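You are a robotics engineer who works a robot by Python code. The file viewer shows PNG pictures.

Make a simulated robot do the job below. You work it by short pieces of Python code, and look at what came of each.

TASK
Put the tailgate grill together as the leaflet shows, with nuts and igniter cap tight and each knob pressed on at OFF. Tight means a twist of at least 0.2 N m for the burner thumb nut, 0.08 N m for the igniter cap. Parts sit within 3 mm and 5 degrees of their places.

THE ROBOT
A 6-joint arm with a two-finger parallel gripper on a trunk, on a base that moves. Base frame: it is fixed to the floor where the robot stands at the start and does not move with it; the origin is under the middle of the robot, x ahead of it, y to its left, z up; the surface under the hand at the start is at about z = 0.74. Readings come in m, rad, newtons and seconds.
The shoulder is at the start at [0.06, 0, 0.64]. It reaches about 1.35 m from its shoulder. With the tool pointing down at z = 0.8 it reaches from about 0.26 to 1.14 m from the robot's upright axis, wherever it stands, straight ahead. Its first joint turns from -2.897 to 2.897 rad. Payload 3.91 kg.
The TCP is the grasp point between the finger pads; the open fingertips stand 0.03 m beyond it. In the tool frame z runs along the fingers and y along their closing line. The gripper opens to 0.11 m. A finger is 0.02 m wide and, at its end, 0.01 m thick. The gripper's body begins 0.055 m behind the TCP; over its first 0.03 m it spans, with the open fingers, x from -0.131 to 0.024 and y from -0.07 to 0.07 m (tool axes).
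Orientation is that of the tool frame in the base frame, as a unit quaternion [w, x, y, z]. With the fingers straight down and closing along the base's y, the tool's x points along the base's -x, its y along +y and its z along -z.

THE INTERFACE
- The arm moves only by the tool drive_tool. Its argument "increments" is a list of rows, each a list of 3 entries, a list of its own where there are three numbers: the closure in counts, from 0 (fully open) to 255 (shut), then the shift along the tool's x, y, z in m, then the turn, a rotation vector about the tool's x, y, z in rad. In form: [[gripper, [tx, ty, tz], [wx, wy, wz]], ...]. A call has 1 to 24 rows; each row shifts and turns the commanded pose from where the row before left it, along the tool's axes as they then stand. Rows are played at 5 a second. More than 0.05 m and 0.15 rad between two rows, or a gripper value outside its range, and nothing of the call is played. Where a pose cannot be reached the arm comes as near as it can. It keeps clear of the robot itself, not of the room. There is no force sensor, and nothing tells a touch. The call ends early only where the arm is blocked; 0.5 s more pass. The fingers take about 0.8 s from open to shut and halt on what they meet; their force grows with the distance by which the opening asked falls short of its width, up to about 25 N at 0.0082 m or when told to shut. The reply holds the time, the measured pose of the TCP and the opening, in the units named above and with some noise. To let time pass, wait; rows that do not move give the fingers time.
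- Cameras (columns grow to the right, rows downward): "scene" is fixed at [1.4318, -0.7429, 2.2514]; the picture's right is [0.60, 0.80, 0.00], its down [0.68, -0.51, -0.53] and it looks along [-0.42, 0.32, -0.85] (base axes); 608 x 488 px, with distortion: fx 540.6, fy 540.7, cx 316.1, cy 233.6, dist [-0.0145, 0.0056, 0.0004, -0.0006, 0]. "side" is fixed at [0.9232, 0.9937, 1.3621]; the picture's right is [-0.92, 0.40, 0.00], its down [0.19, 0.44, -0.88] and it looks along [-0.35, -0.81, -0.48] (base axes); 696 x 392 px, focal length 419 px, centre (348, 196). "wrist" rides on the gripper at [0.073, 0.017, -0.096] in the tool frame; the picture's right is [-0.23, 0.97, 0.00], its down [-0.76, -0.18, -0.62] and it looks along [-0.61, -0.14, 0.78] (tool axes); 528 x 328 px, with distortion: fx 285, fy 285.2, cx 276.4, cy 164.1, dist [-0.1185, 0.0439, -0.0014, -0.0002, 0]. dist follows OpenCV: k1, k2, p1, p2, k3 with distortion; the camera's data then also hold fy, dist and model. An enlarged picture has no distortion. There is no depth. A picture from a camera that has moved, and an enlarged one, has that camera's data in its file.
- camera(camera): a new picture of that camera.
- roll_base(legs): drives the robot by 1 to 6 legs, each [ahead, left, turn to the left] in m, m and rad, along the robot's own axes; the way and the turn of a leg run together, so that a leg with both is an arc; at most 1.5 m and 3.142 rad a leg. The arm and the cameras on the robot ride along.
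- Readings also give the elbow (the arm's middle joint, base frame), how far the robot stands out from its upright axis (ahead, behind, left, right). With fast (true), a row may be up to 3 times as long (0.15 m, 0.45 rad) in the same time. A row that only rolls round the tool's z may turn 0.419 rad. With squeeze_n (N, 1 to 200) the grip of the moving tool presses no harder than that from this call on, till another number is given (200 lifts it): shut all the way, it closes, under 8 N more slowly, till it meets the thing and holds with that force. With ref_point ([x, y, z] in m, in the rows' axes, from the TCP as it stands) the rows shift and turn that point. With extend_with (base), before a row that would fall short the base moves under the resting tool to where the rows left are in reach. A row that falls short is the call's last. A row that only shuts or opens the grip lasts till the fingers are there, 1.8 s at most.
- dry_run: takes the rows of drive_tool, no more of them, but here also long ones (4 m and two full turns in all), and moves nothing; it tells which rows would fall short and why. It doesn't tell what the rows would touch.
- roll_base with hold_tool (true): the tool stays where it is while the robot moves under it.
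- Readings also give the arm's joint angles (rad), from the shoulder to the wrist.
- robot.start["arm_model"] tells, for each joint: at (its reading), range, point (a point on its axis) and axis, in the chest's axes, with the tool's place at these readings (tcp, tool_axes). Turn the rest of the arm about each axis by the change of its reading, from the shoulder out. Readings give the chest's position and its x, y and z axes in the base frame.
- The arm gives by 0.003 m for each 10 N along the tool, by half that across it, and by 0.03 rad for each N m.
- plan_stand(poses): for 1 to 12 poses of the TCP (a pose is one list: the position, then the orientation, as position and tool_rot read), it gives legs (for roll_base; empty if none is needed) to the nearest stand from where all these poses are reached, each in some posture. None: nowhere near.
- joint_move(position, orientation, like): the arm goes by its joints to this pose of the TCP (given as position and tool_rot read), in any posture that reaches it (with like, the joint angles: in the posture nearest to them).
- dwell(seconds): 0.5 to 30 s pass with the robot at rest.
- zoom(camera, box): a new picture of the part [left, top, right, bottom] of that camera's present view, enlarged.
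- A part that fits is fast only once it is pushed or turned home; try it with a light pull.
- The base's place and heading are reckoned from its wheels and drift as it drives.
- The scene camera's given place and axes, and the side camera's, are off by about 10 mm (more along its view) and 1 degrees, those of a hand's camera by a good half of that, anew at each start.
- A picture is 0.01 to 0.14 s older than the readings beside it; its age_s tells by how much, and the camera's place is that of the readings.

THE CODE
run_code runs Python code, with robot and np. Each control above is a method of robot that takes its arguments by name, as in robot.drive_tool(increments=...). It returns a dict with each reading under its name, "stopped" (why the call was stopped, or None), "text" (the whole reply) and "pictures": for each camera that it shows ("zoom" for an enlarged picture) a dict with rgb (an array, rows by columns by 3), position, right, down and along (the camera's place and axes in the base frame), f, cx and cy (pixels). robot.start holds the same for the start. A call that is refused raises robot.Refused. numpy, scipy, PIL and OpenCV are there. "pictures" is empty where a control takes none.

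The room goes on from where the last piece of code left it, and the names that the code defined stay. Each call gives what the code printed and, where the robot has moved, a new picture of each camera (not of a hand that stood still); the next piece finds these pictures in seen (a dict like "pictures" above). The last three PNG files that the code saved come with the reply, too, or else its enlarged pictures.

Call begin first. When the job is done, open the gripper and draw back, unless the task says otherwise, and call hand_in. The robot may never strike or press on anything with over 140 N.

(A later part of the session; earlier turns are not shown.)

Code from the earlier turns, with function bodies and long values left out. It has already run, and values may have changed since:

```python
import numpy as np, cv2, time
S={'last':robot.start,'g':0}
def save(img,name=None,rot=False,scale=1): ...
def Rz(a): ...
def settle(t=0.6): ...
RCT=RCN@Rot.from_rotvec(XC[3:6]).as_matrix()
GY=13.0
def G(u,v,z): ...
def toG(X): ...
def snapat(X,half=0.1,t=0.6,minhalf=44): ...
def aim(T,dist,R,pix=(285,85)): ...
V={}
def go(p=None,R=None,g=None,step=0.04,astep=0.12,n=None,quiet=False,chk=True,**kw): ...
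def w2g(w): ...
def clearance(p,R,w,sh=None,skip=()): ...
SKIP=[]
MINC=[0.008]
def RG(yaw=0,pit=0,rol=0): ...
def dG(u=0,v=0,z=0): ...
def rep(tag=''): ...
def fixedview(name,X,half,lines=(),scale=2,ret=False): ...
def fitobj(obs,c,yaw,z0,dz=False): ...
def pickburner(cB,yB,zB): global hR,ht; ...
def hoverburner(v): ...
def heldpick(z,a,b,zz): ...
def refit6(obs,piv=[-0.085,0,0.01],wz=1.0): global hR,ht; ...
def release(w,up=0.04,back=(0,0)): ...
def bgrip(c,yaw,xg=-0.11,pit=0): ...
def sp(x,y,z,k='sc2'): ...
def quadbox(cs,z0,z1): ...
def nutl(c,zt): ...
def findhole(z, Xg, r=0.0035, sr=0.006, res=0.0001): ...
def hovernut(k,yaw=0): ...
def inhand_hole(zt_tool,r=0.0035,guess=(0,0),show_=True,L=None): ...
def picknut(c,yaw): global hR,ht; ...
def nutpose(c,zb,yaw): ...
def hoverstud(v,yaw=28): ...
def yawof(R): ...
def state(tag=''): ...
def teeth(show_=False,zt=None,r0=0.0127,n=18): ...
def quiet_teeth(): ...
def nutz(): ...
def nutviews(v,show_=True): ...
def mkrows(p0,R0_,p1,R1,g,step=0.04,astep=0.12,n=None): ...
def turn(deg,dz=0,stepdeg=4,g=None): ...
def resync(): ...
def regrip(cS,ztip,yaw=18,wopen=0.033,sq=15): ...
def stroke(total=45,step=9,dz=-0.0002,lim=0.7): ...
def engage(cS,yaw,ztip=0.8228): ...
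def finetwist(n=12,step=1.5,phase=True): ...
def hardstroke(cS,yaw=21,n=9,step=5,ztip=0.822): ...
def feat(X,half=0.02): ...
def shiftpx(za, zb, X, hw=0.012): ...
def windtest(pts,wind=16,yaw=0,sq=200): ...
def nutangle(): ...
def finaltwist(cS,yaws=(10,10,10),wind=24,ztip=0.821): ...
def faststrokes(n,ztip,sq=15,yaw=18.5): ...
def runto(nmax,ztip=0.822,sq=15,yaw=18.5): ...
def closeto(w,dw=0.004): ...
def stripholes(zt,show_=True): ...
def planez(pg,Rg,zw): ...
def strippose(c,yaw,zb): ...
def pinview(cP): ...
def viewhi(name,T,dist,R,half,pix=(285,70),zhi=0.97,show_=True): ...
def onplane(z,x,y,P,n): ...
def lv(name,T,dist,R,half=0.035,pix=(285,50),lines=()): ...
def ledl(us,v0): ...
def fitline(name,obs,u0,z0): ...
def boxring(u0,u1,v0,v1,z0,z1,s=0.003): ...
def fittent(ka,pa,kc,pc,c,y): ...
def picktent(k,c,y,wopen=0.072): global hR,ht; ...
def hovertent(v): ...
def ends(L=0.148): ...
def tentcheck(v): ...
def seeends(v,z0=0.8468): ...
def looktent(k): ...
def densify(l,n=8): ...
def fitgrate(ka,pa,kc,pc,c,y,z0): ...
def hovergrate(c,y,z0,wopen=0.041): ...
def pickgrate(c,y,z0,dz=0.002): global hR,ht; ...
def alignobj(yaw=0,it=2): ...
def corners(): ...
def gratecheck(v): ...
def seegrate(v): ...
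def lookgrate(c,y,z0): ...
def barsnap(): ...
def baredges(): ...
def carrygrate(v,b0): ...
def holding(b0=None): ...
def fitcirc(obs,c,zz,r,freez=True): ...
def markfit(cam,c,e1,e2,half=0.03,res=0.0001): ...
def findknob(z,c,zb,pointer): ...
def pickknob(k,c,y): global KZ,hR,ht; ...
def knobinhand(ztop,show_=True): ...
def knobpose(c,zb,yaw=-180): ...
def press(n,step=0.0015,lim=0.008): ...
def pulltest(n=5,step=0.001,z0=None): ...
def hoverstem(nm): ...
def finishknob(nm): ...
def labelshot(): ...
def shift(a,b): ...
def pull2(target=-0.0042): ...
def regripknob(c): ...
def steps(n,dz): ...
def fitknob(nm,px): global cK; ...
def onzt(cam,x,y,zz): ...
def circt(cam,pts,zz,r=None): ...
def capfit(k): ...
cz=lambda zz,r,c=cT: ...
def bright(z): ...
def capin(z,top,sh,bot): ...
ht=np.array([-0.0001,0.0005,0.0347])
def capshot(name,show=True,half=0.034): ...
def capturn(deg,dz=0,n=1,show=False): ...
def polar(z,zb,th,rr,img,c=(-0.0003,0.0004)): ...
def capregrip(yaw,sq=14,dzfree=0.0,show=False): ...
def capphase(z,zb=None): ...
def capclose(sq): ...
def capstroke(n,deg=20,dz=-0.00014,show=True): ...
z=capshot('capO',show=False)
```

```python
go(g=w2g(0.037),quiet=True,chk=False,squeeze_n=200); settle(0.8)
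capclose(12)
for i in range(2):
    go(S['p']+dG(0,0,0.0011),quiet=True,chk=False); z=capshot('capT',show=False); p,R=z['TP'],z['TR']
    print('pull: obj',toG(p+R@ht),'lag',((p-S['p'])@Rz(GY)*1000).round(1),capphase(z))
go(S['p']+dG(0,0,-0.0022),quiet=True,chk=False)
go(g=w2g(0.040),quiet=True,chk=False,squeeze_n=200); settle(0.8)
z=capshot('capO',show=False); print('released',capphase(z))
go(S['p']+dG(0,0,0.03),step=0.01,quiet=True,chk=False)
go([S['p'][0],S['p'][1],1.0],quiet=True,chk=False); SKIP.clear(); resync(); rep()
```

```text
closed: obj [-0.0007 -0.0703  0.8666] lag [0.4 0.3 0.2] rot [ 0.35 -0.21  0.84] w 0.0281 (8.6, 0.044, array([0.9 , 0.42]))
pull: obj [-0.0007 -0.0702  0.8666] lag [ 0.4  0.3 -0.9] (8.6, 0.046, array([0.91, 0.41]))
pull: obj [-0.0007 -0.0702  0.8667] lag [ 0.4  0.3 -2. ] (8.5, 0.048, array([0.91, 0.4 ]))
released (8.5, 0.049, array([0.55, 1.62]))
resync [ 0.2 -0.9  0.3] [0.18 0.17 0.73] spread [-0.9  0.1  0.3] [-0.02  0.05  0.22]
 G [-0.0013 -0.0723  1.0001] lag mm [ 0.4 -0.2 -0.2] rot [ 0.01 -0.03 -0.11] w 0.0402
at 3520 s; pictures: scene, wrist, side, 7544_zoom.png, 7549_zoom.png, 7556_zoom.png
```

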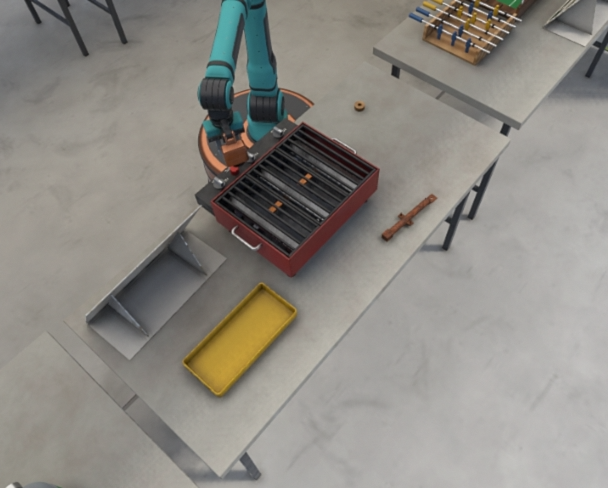

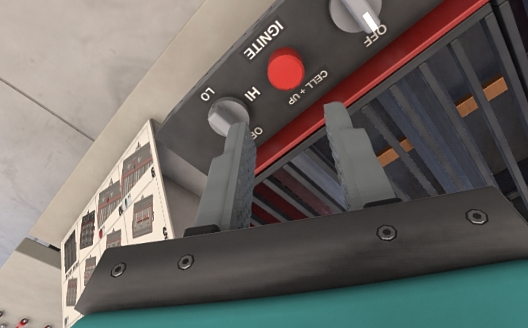

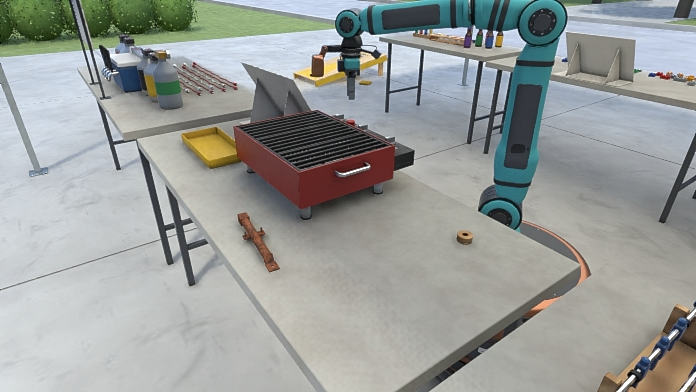

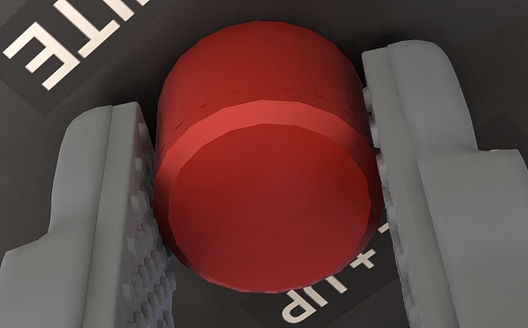

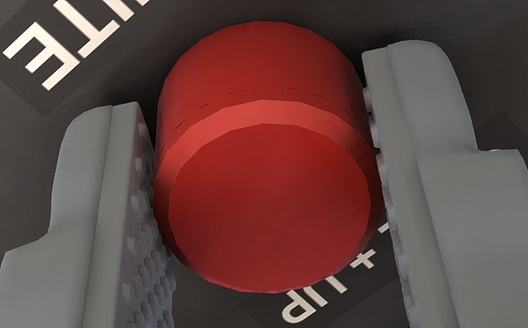

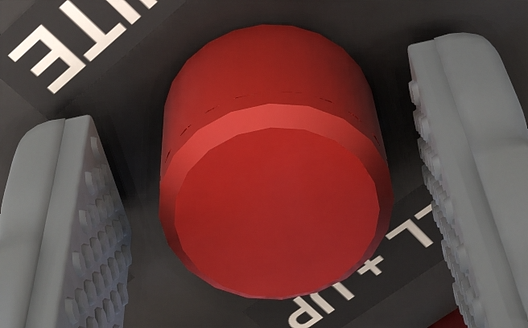

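```python
MINC[0]=0.015
go(G(0.0,0.0,1.04),RG(0),g=0,quiet=True,squeeze_n=200)
settle(0.6)
z=snapat(G(0.0,0.0,0.88),0.22); V['fin1']=z; save(z,rot=True,scale=2)
for v in (-0.141,-0.001,0.139):
    try: findknob(snapat(G(0.004,v,0.89),0.035,t=0),np.array([-0.001,v]),0.868,0)
    except Exception as e: print('err',e)
print([k for k in V.keys() if 'leaf' in k.lower() or 'L'==k[:1]])
```

```text
knob [-0.0002 -0.1416] pointer -0.0 mark 0.0140 x 0.0040
knob [-0.0002 -0.0008] pointer 0.3 mark 0.0140 x 0.0040
knob [-0.0003  0.14  ] pointer -0.0 mark 0.0140 x 0.0040
[]
at 3523 s; pictures: scene, wrist, side, im295.png
```

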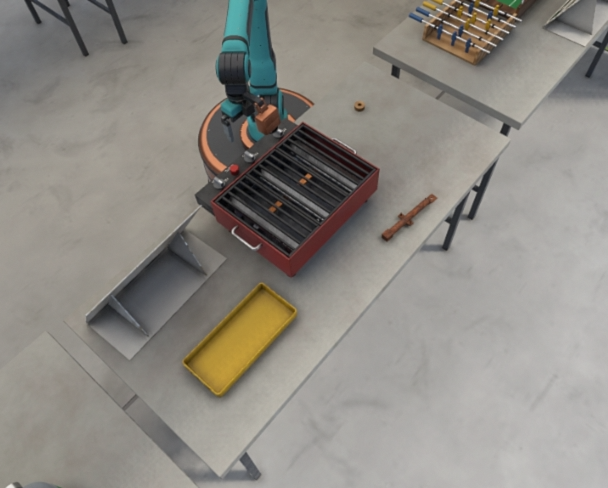

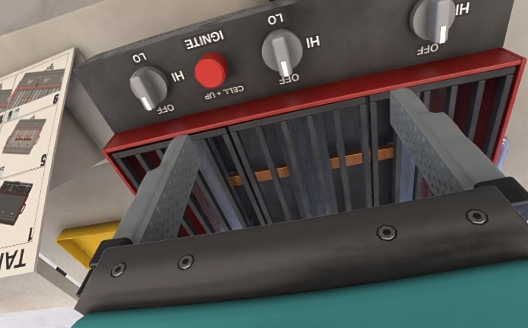

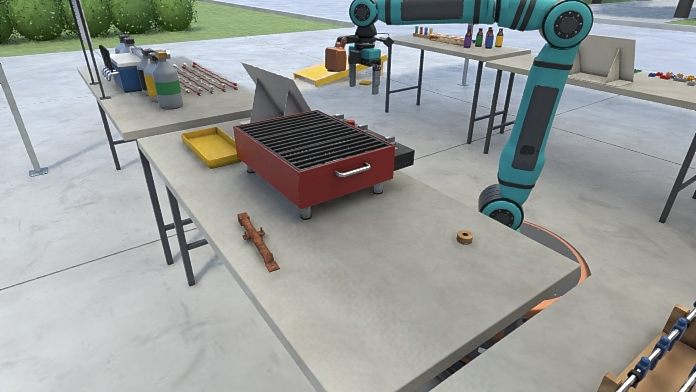

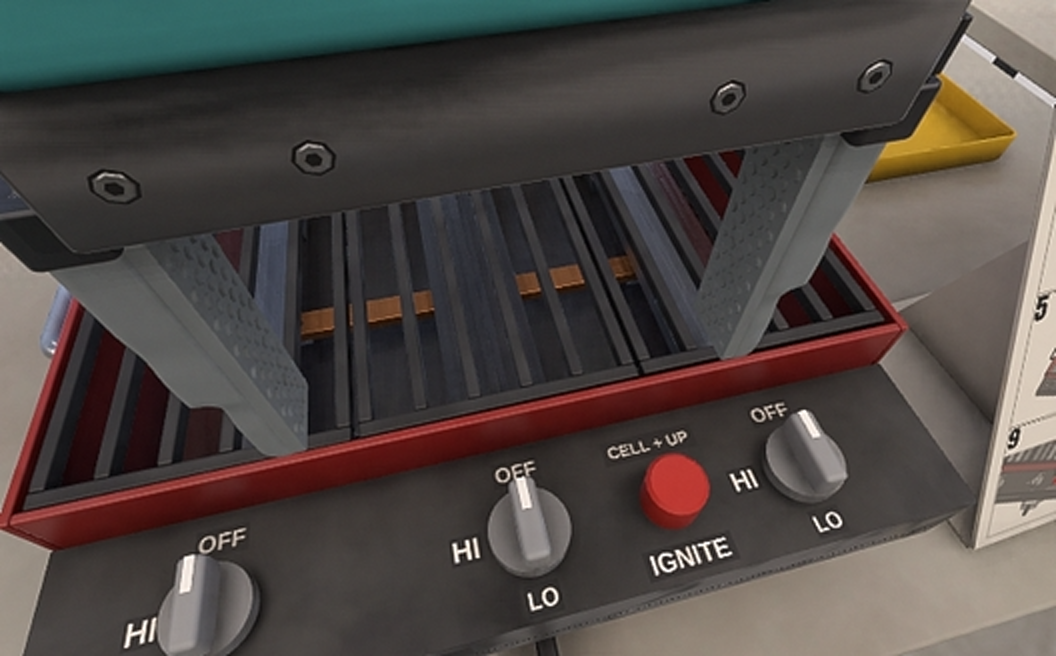

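```python
Tl=G(0.07,-0.49,0.88)
best=None
for pit in (-25,25):
    R=RG(0,pit); d=R@RCT[:,2]; print(pit,(d@Rz(GY)).round(2))
    p=aim(Tl,0.42,R,(285,80)); print(toG(p), clearance(p,R,0.11)[:2])
for pit in (-40,40):
    R=RG(0,pit); p=aim(Tl,0.42,R,(285,80)); print(pit,toG(p), clearance(p,R,0.11)[:2])
for k in ('r1','r2','r3','r4'): print(k,toG(V[k]['position']),(np.array(V[k]['along'])@Rz(GY)).round(2))
```

```text
-25 [ 0.21 -0.14 -0.97]
[ 0.1233 -0.4789  1.1695] [(0.0213, 'upper', 'panel'), (0.0214, 'upper', 'knobM')]
25 [ 0.88 -0.14 -0.46]
[-0.1175 -0.4789  1.1069] []
-40 [ 0.1964 -0.4789  1.1458] [(-0.0288, 'upper', 'knobM'), (-0.0261, 'upper', 'panel')]
40 [-0.1699 -0.4789  1.0506] []
r1 [-0.2764  0.0083  0.8757] [ 0.98 -0.16 -0.12]
r2 [-0.2749  0.0089  0.8539] [ 0.98 -0.17 -0.13]
r3 [-0.194   0.1008  0.9224] [ 0.72 -0.58 -0.38]
r4 [-0.219  -0.1028  0.9337] [ 0.86  0.33 -0.38]
at 3523 s; pictures: none, as the robot has not moved
```

```python
MINC[0]=0.025
go(G(-0.10,-0.02,1.12),RG(0),quiet=True)
R=RG(8,25); p=aim(Tl,0.42,R,(285,80))
go(p,R,quiet=True)
z=snapat(Tl,0.25); save(z,rot=True,scale=2)
z=snapat(G(0.06,-0.39,0.86),0.13,t=0); save(z,rot=True,scale=2)
z=snapat(G(0.07,-0.59,0.86),0.13,t=0); save(z,rot=True,scale=2)
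```

```text
at 3528 s; pictures: scene, wrist, side, im296.png, im297.png, im298.png
```

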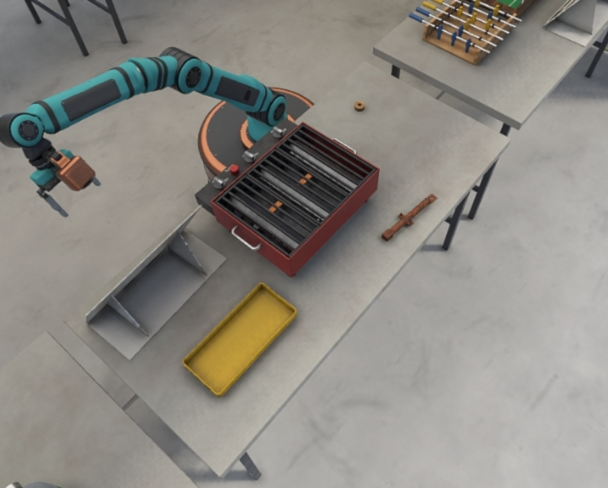

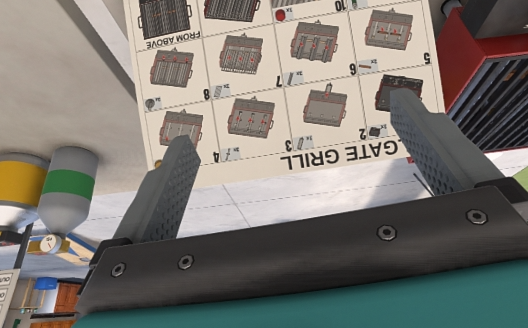

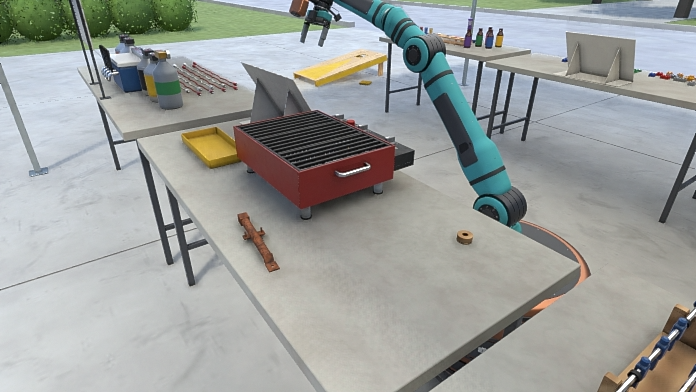

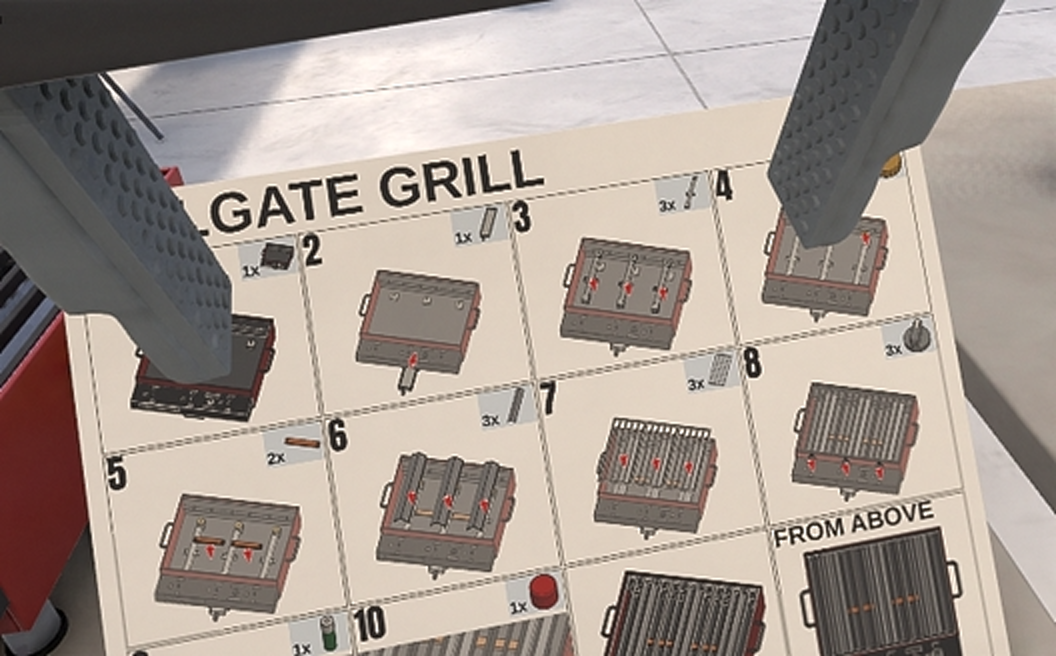

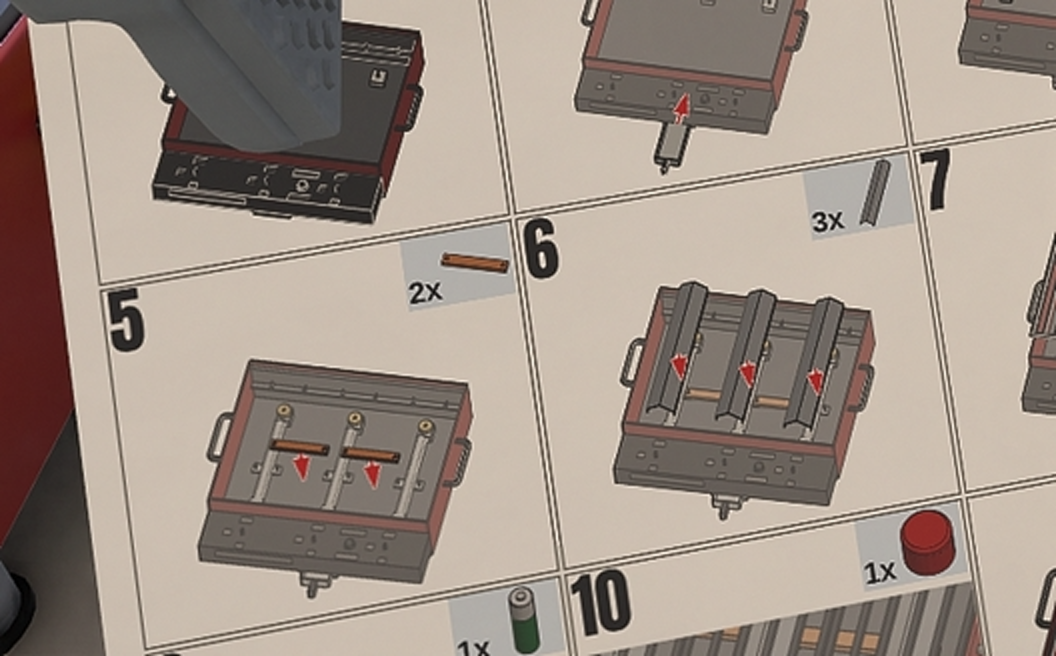

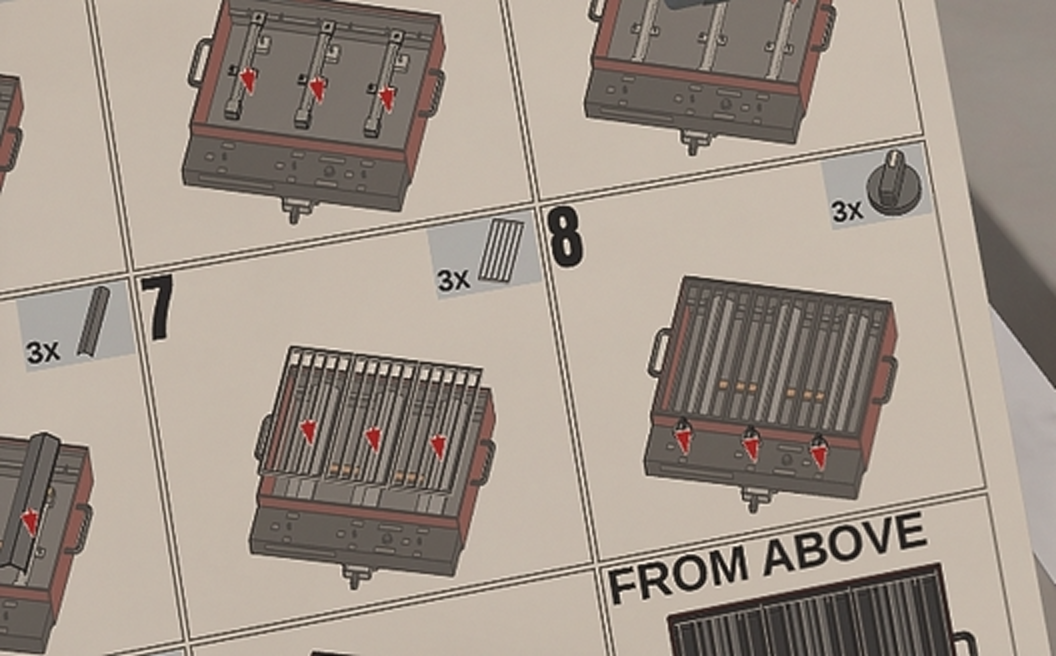

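```python
R=RG(8,10); go(S['p']+dG(0.03,0,0),R,quiet=True)
z=snapat(G(0.02,-0.39,0.785),0.12); save(z,rot=True,scale=2)
z=snapat(G(0.03,-0.59,0.785),0.12,t=0); save(z,rot=True,scale=2)
z=fixedview('scene',np.array([0.17,0,0.88]),110)
```

```text
at 3530 s; pictures: scene, wrist, side, im299.png, im300.png, im301.png
```

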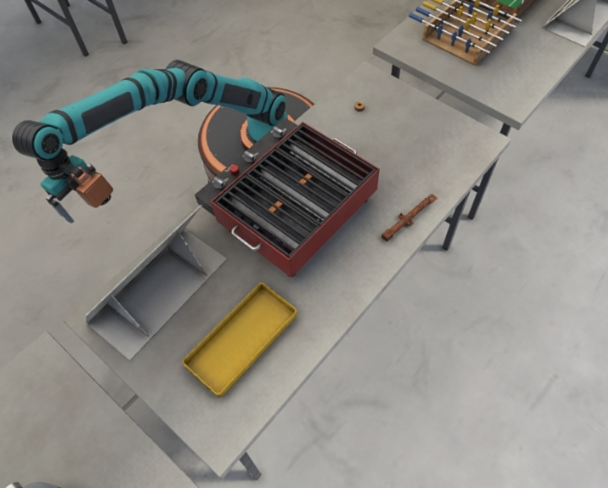

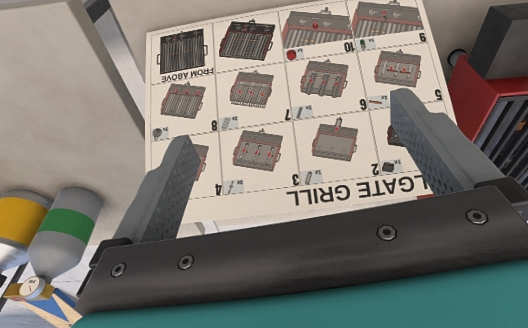

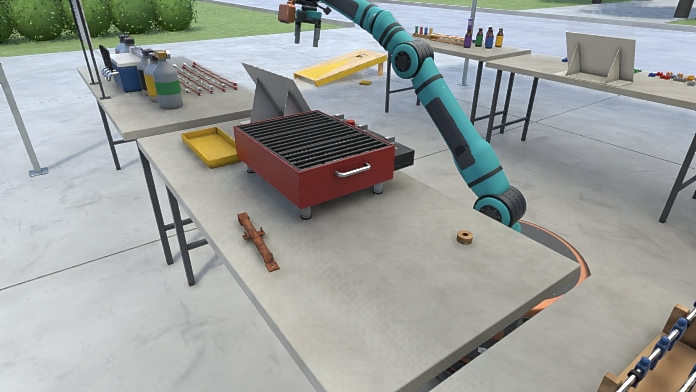

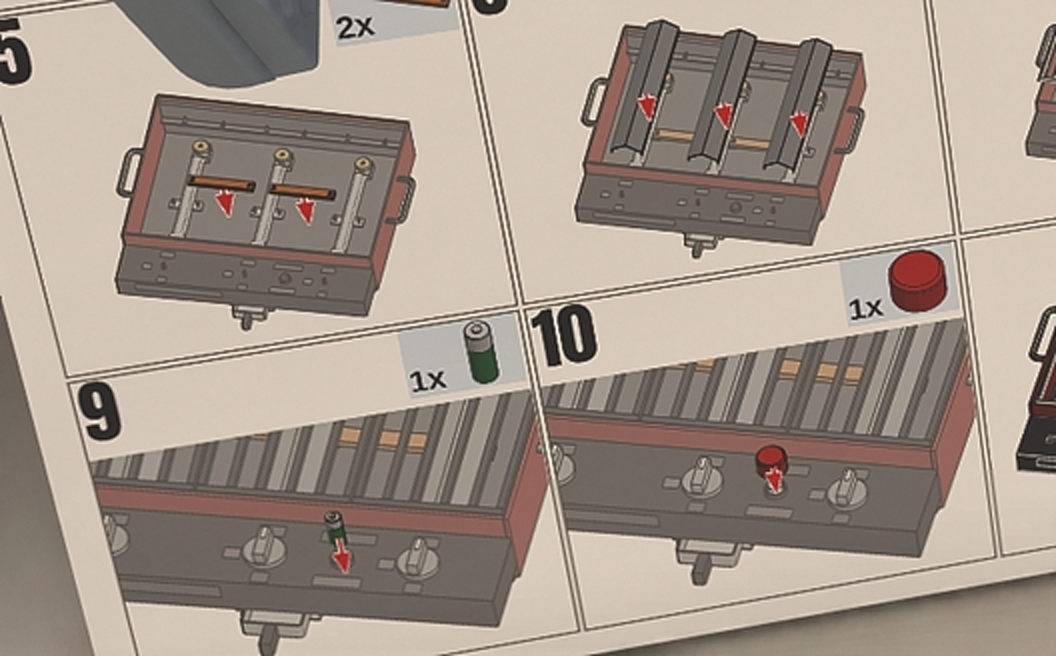

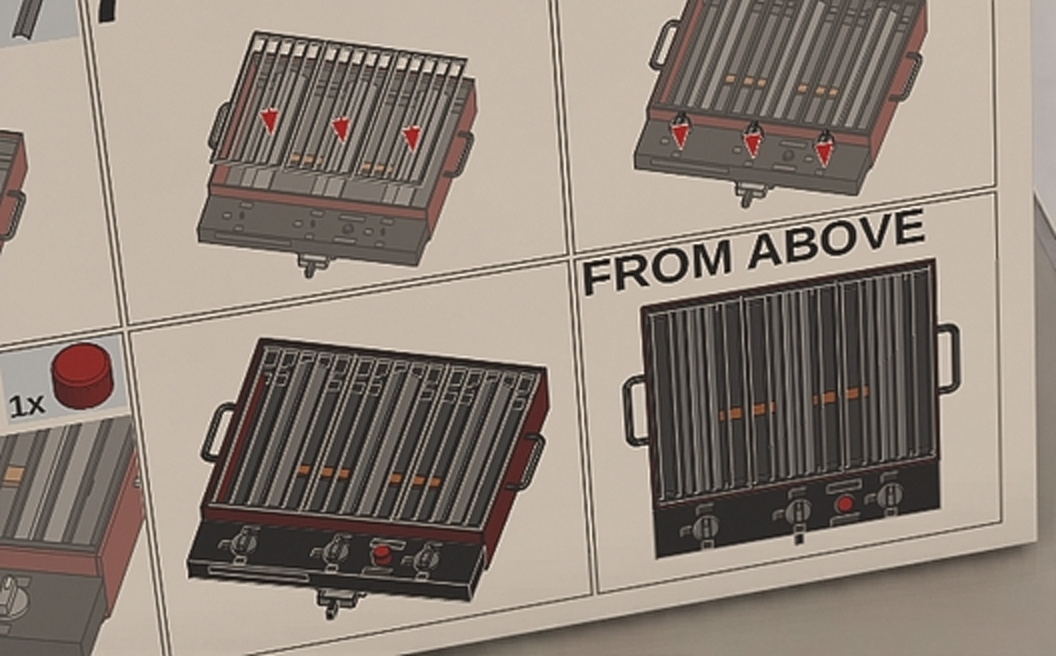

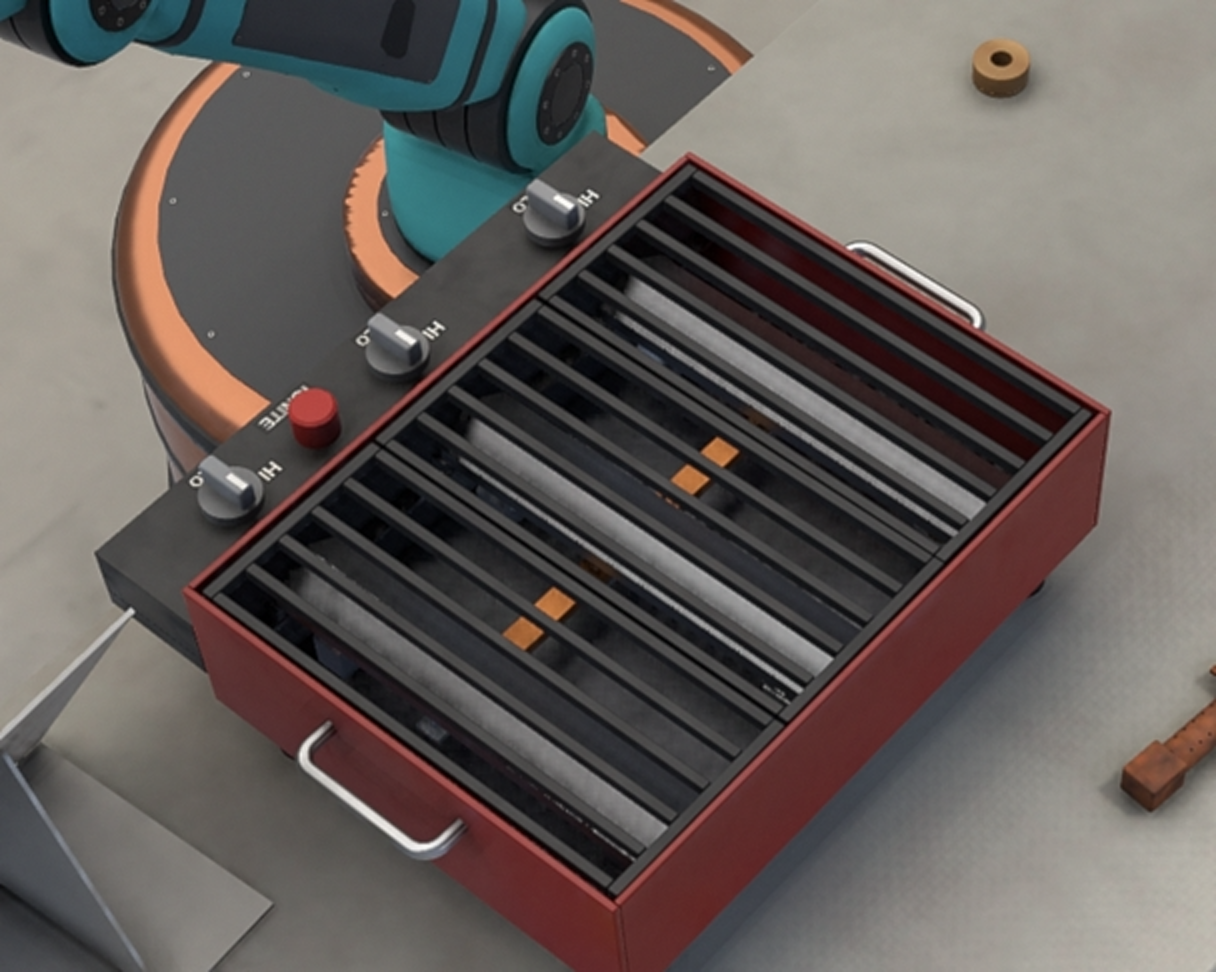

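```python
R=RG(0,35); Tf=G(-0.02,-0.02,0.84); p=aim(Tf,0.34,R,(285,80)); print(toG(p),clearance(p,R,0.11)[:3])
go(G(-0.12,-0.10,1.10),RG(0,15),quiet=True)
go(p,R,quiet=True)
z=snapat(Tf,0.16); save(bright(z),rot=True,scale=2)
z=snapat(G(0,-0.07,0.875),0.10,t=0); save(bright(z),rot=True,scale=2)
z=snapat(G(0,0.07,0.875),0.10,t=0); save(bright(z),rot=True,scale=2)
```

```text
[-0.1774 -0.0134  0.9869] []
at 3535 s; pictures: scene, wrist, side, im302.png, im303.png, im304.png
```

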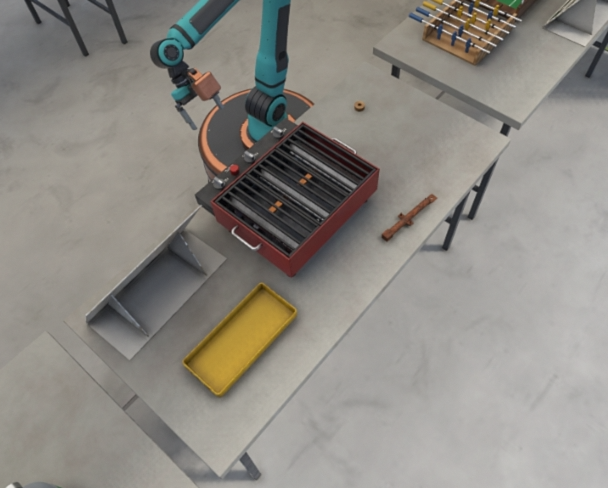

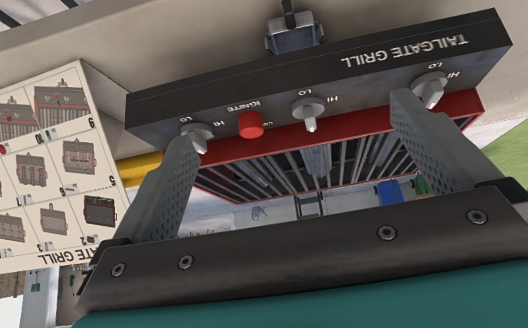

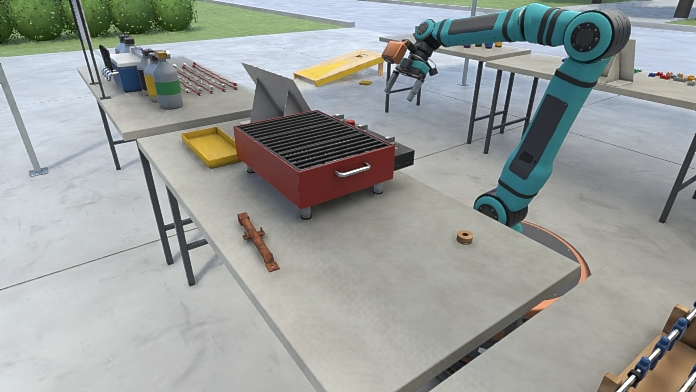

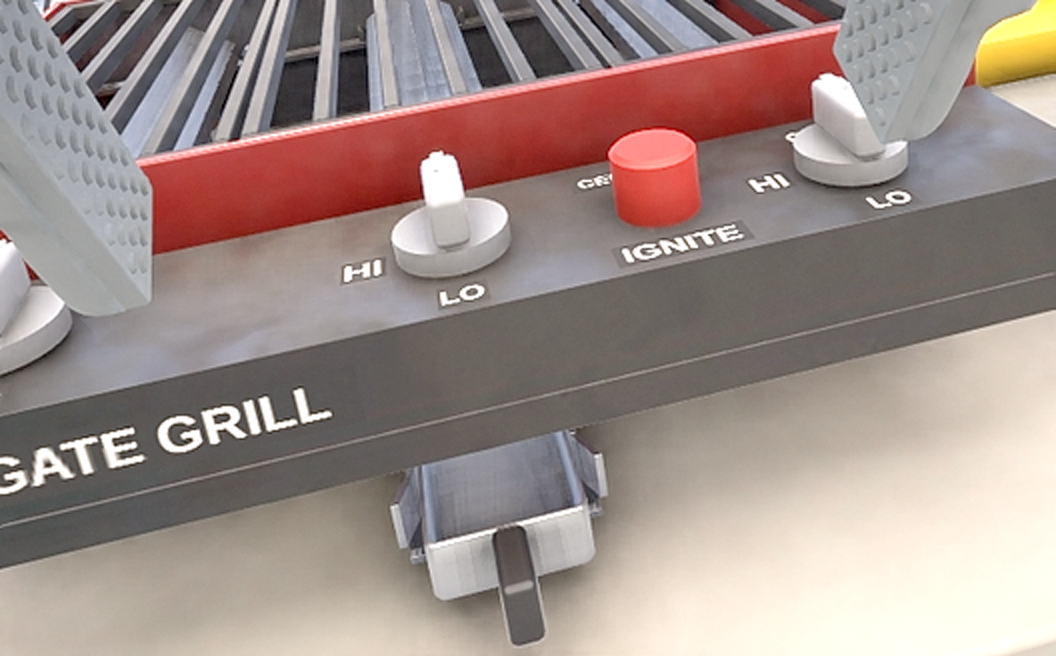

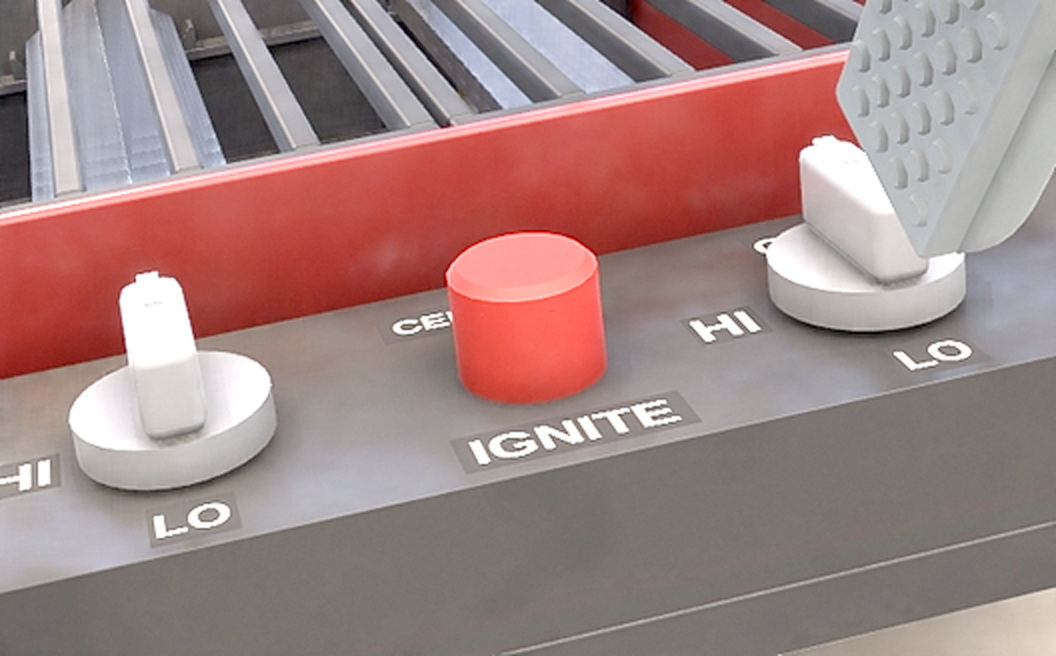

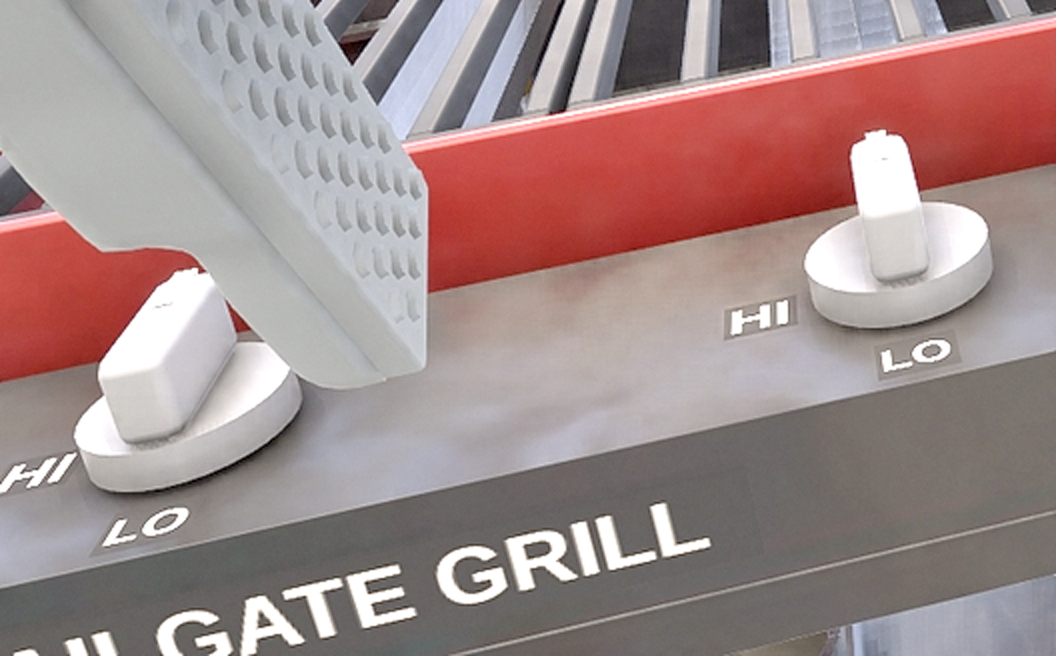

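```python
go(G(-0.17,-0.02,1.12),RG(0,0),g=0,quiet=True); settle(1.0); rep()
```

```text
G [-0.17   -0.0186  1.1192] lag mm [-0.   1.5 -0.8] rot [-0.08 -0.3   0.01] w 0.1096
at 3538 s; pictures: scene, wrist, side
```

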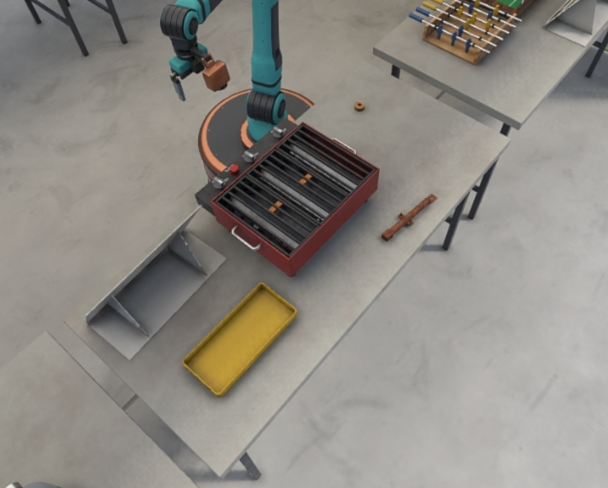

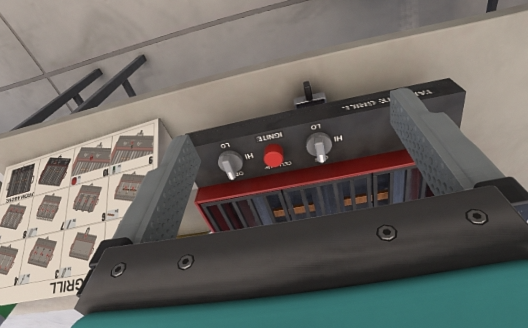

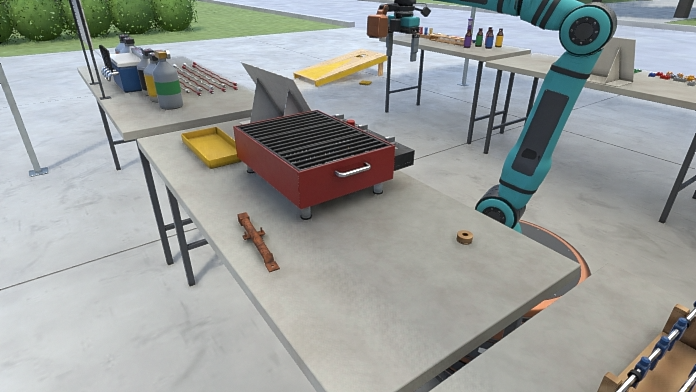

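Request:
hand_in()

```text
Handed in.
```

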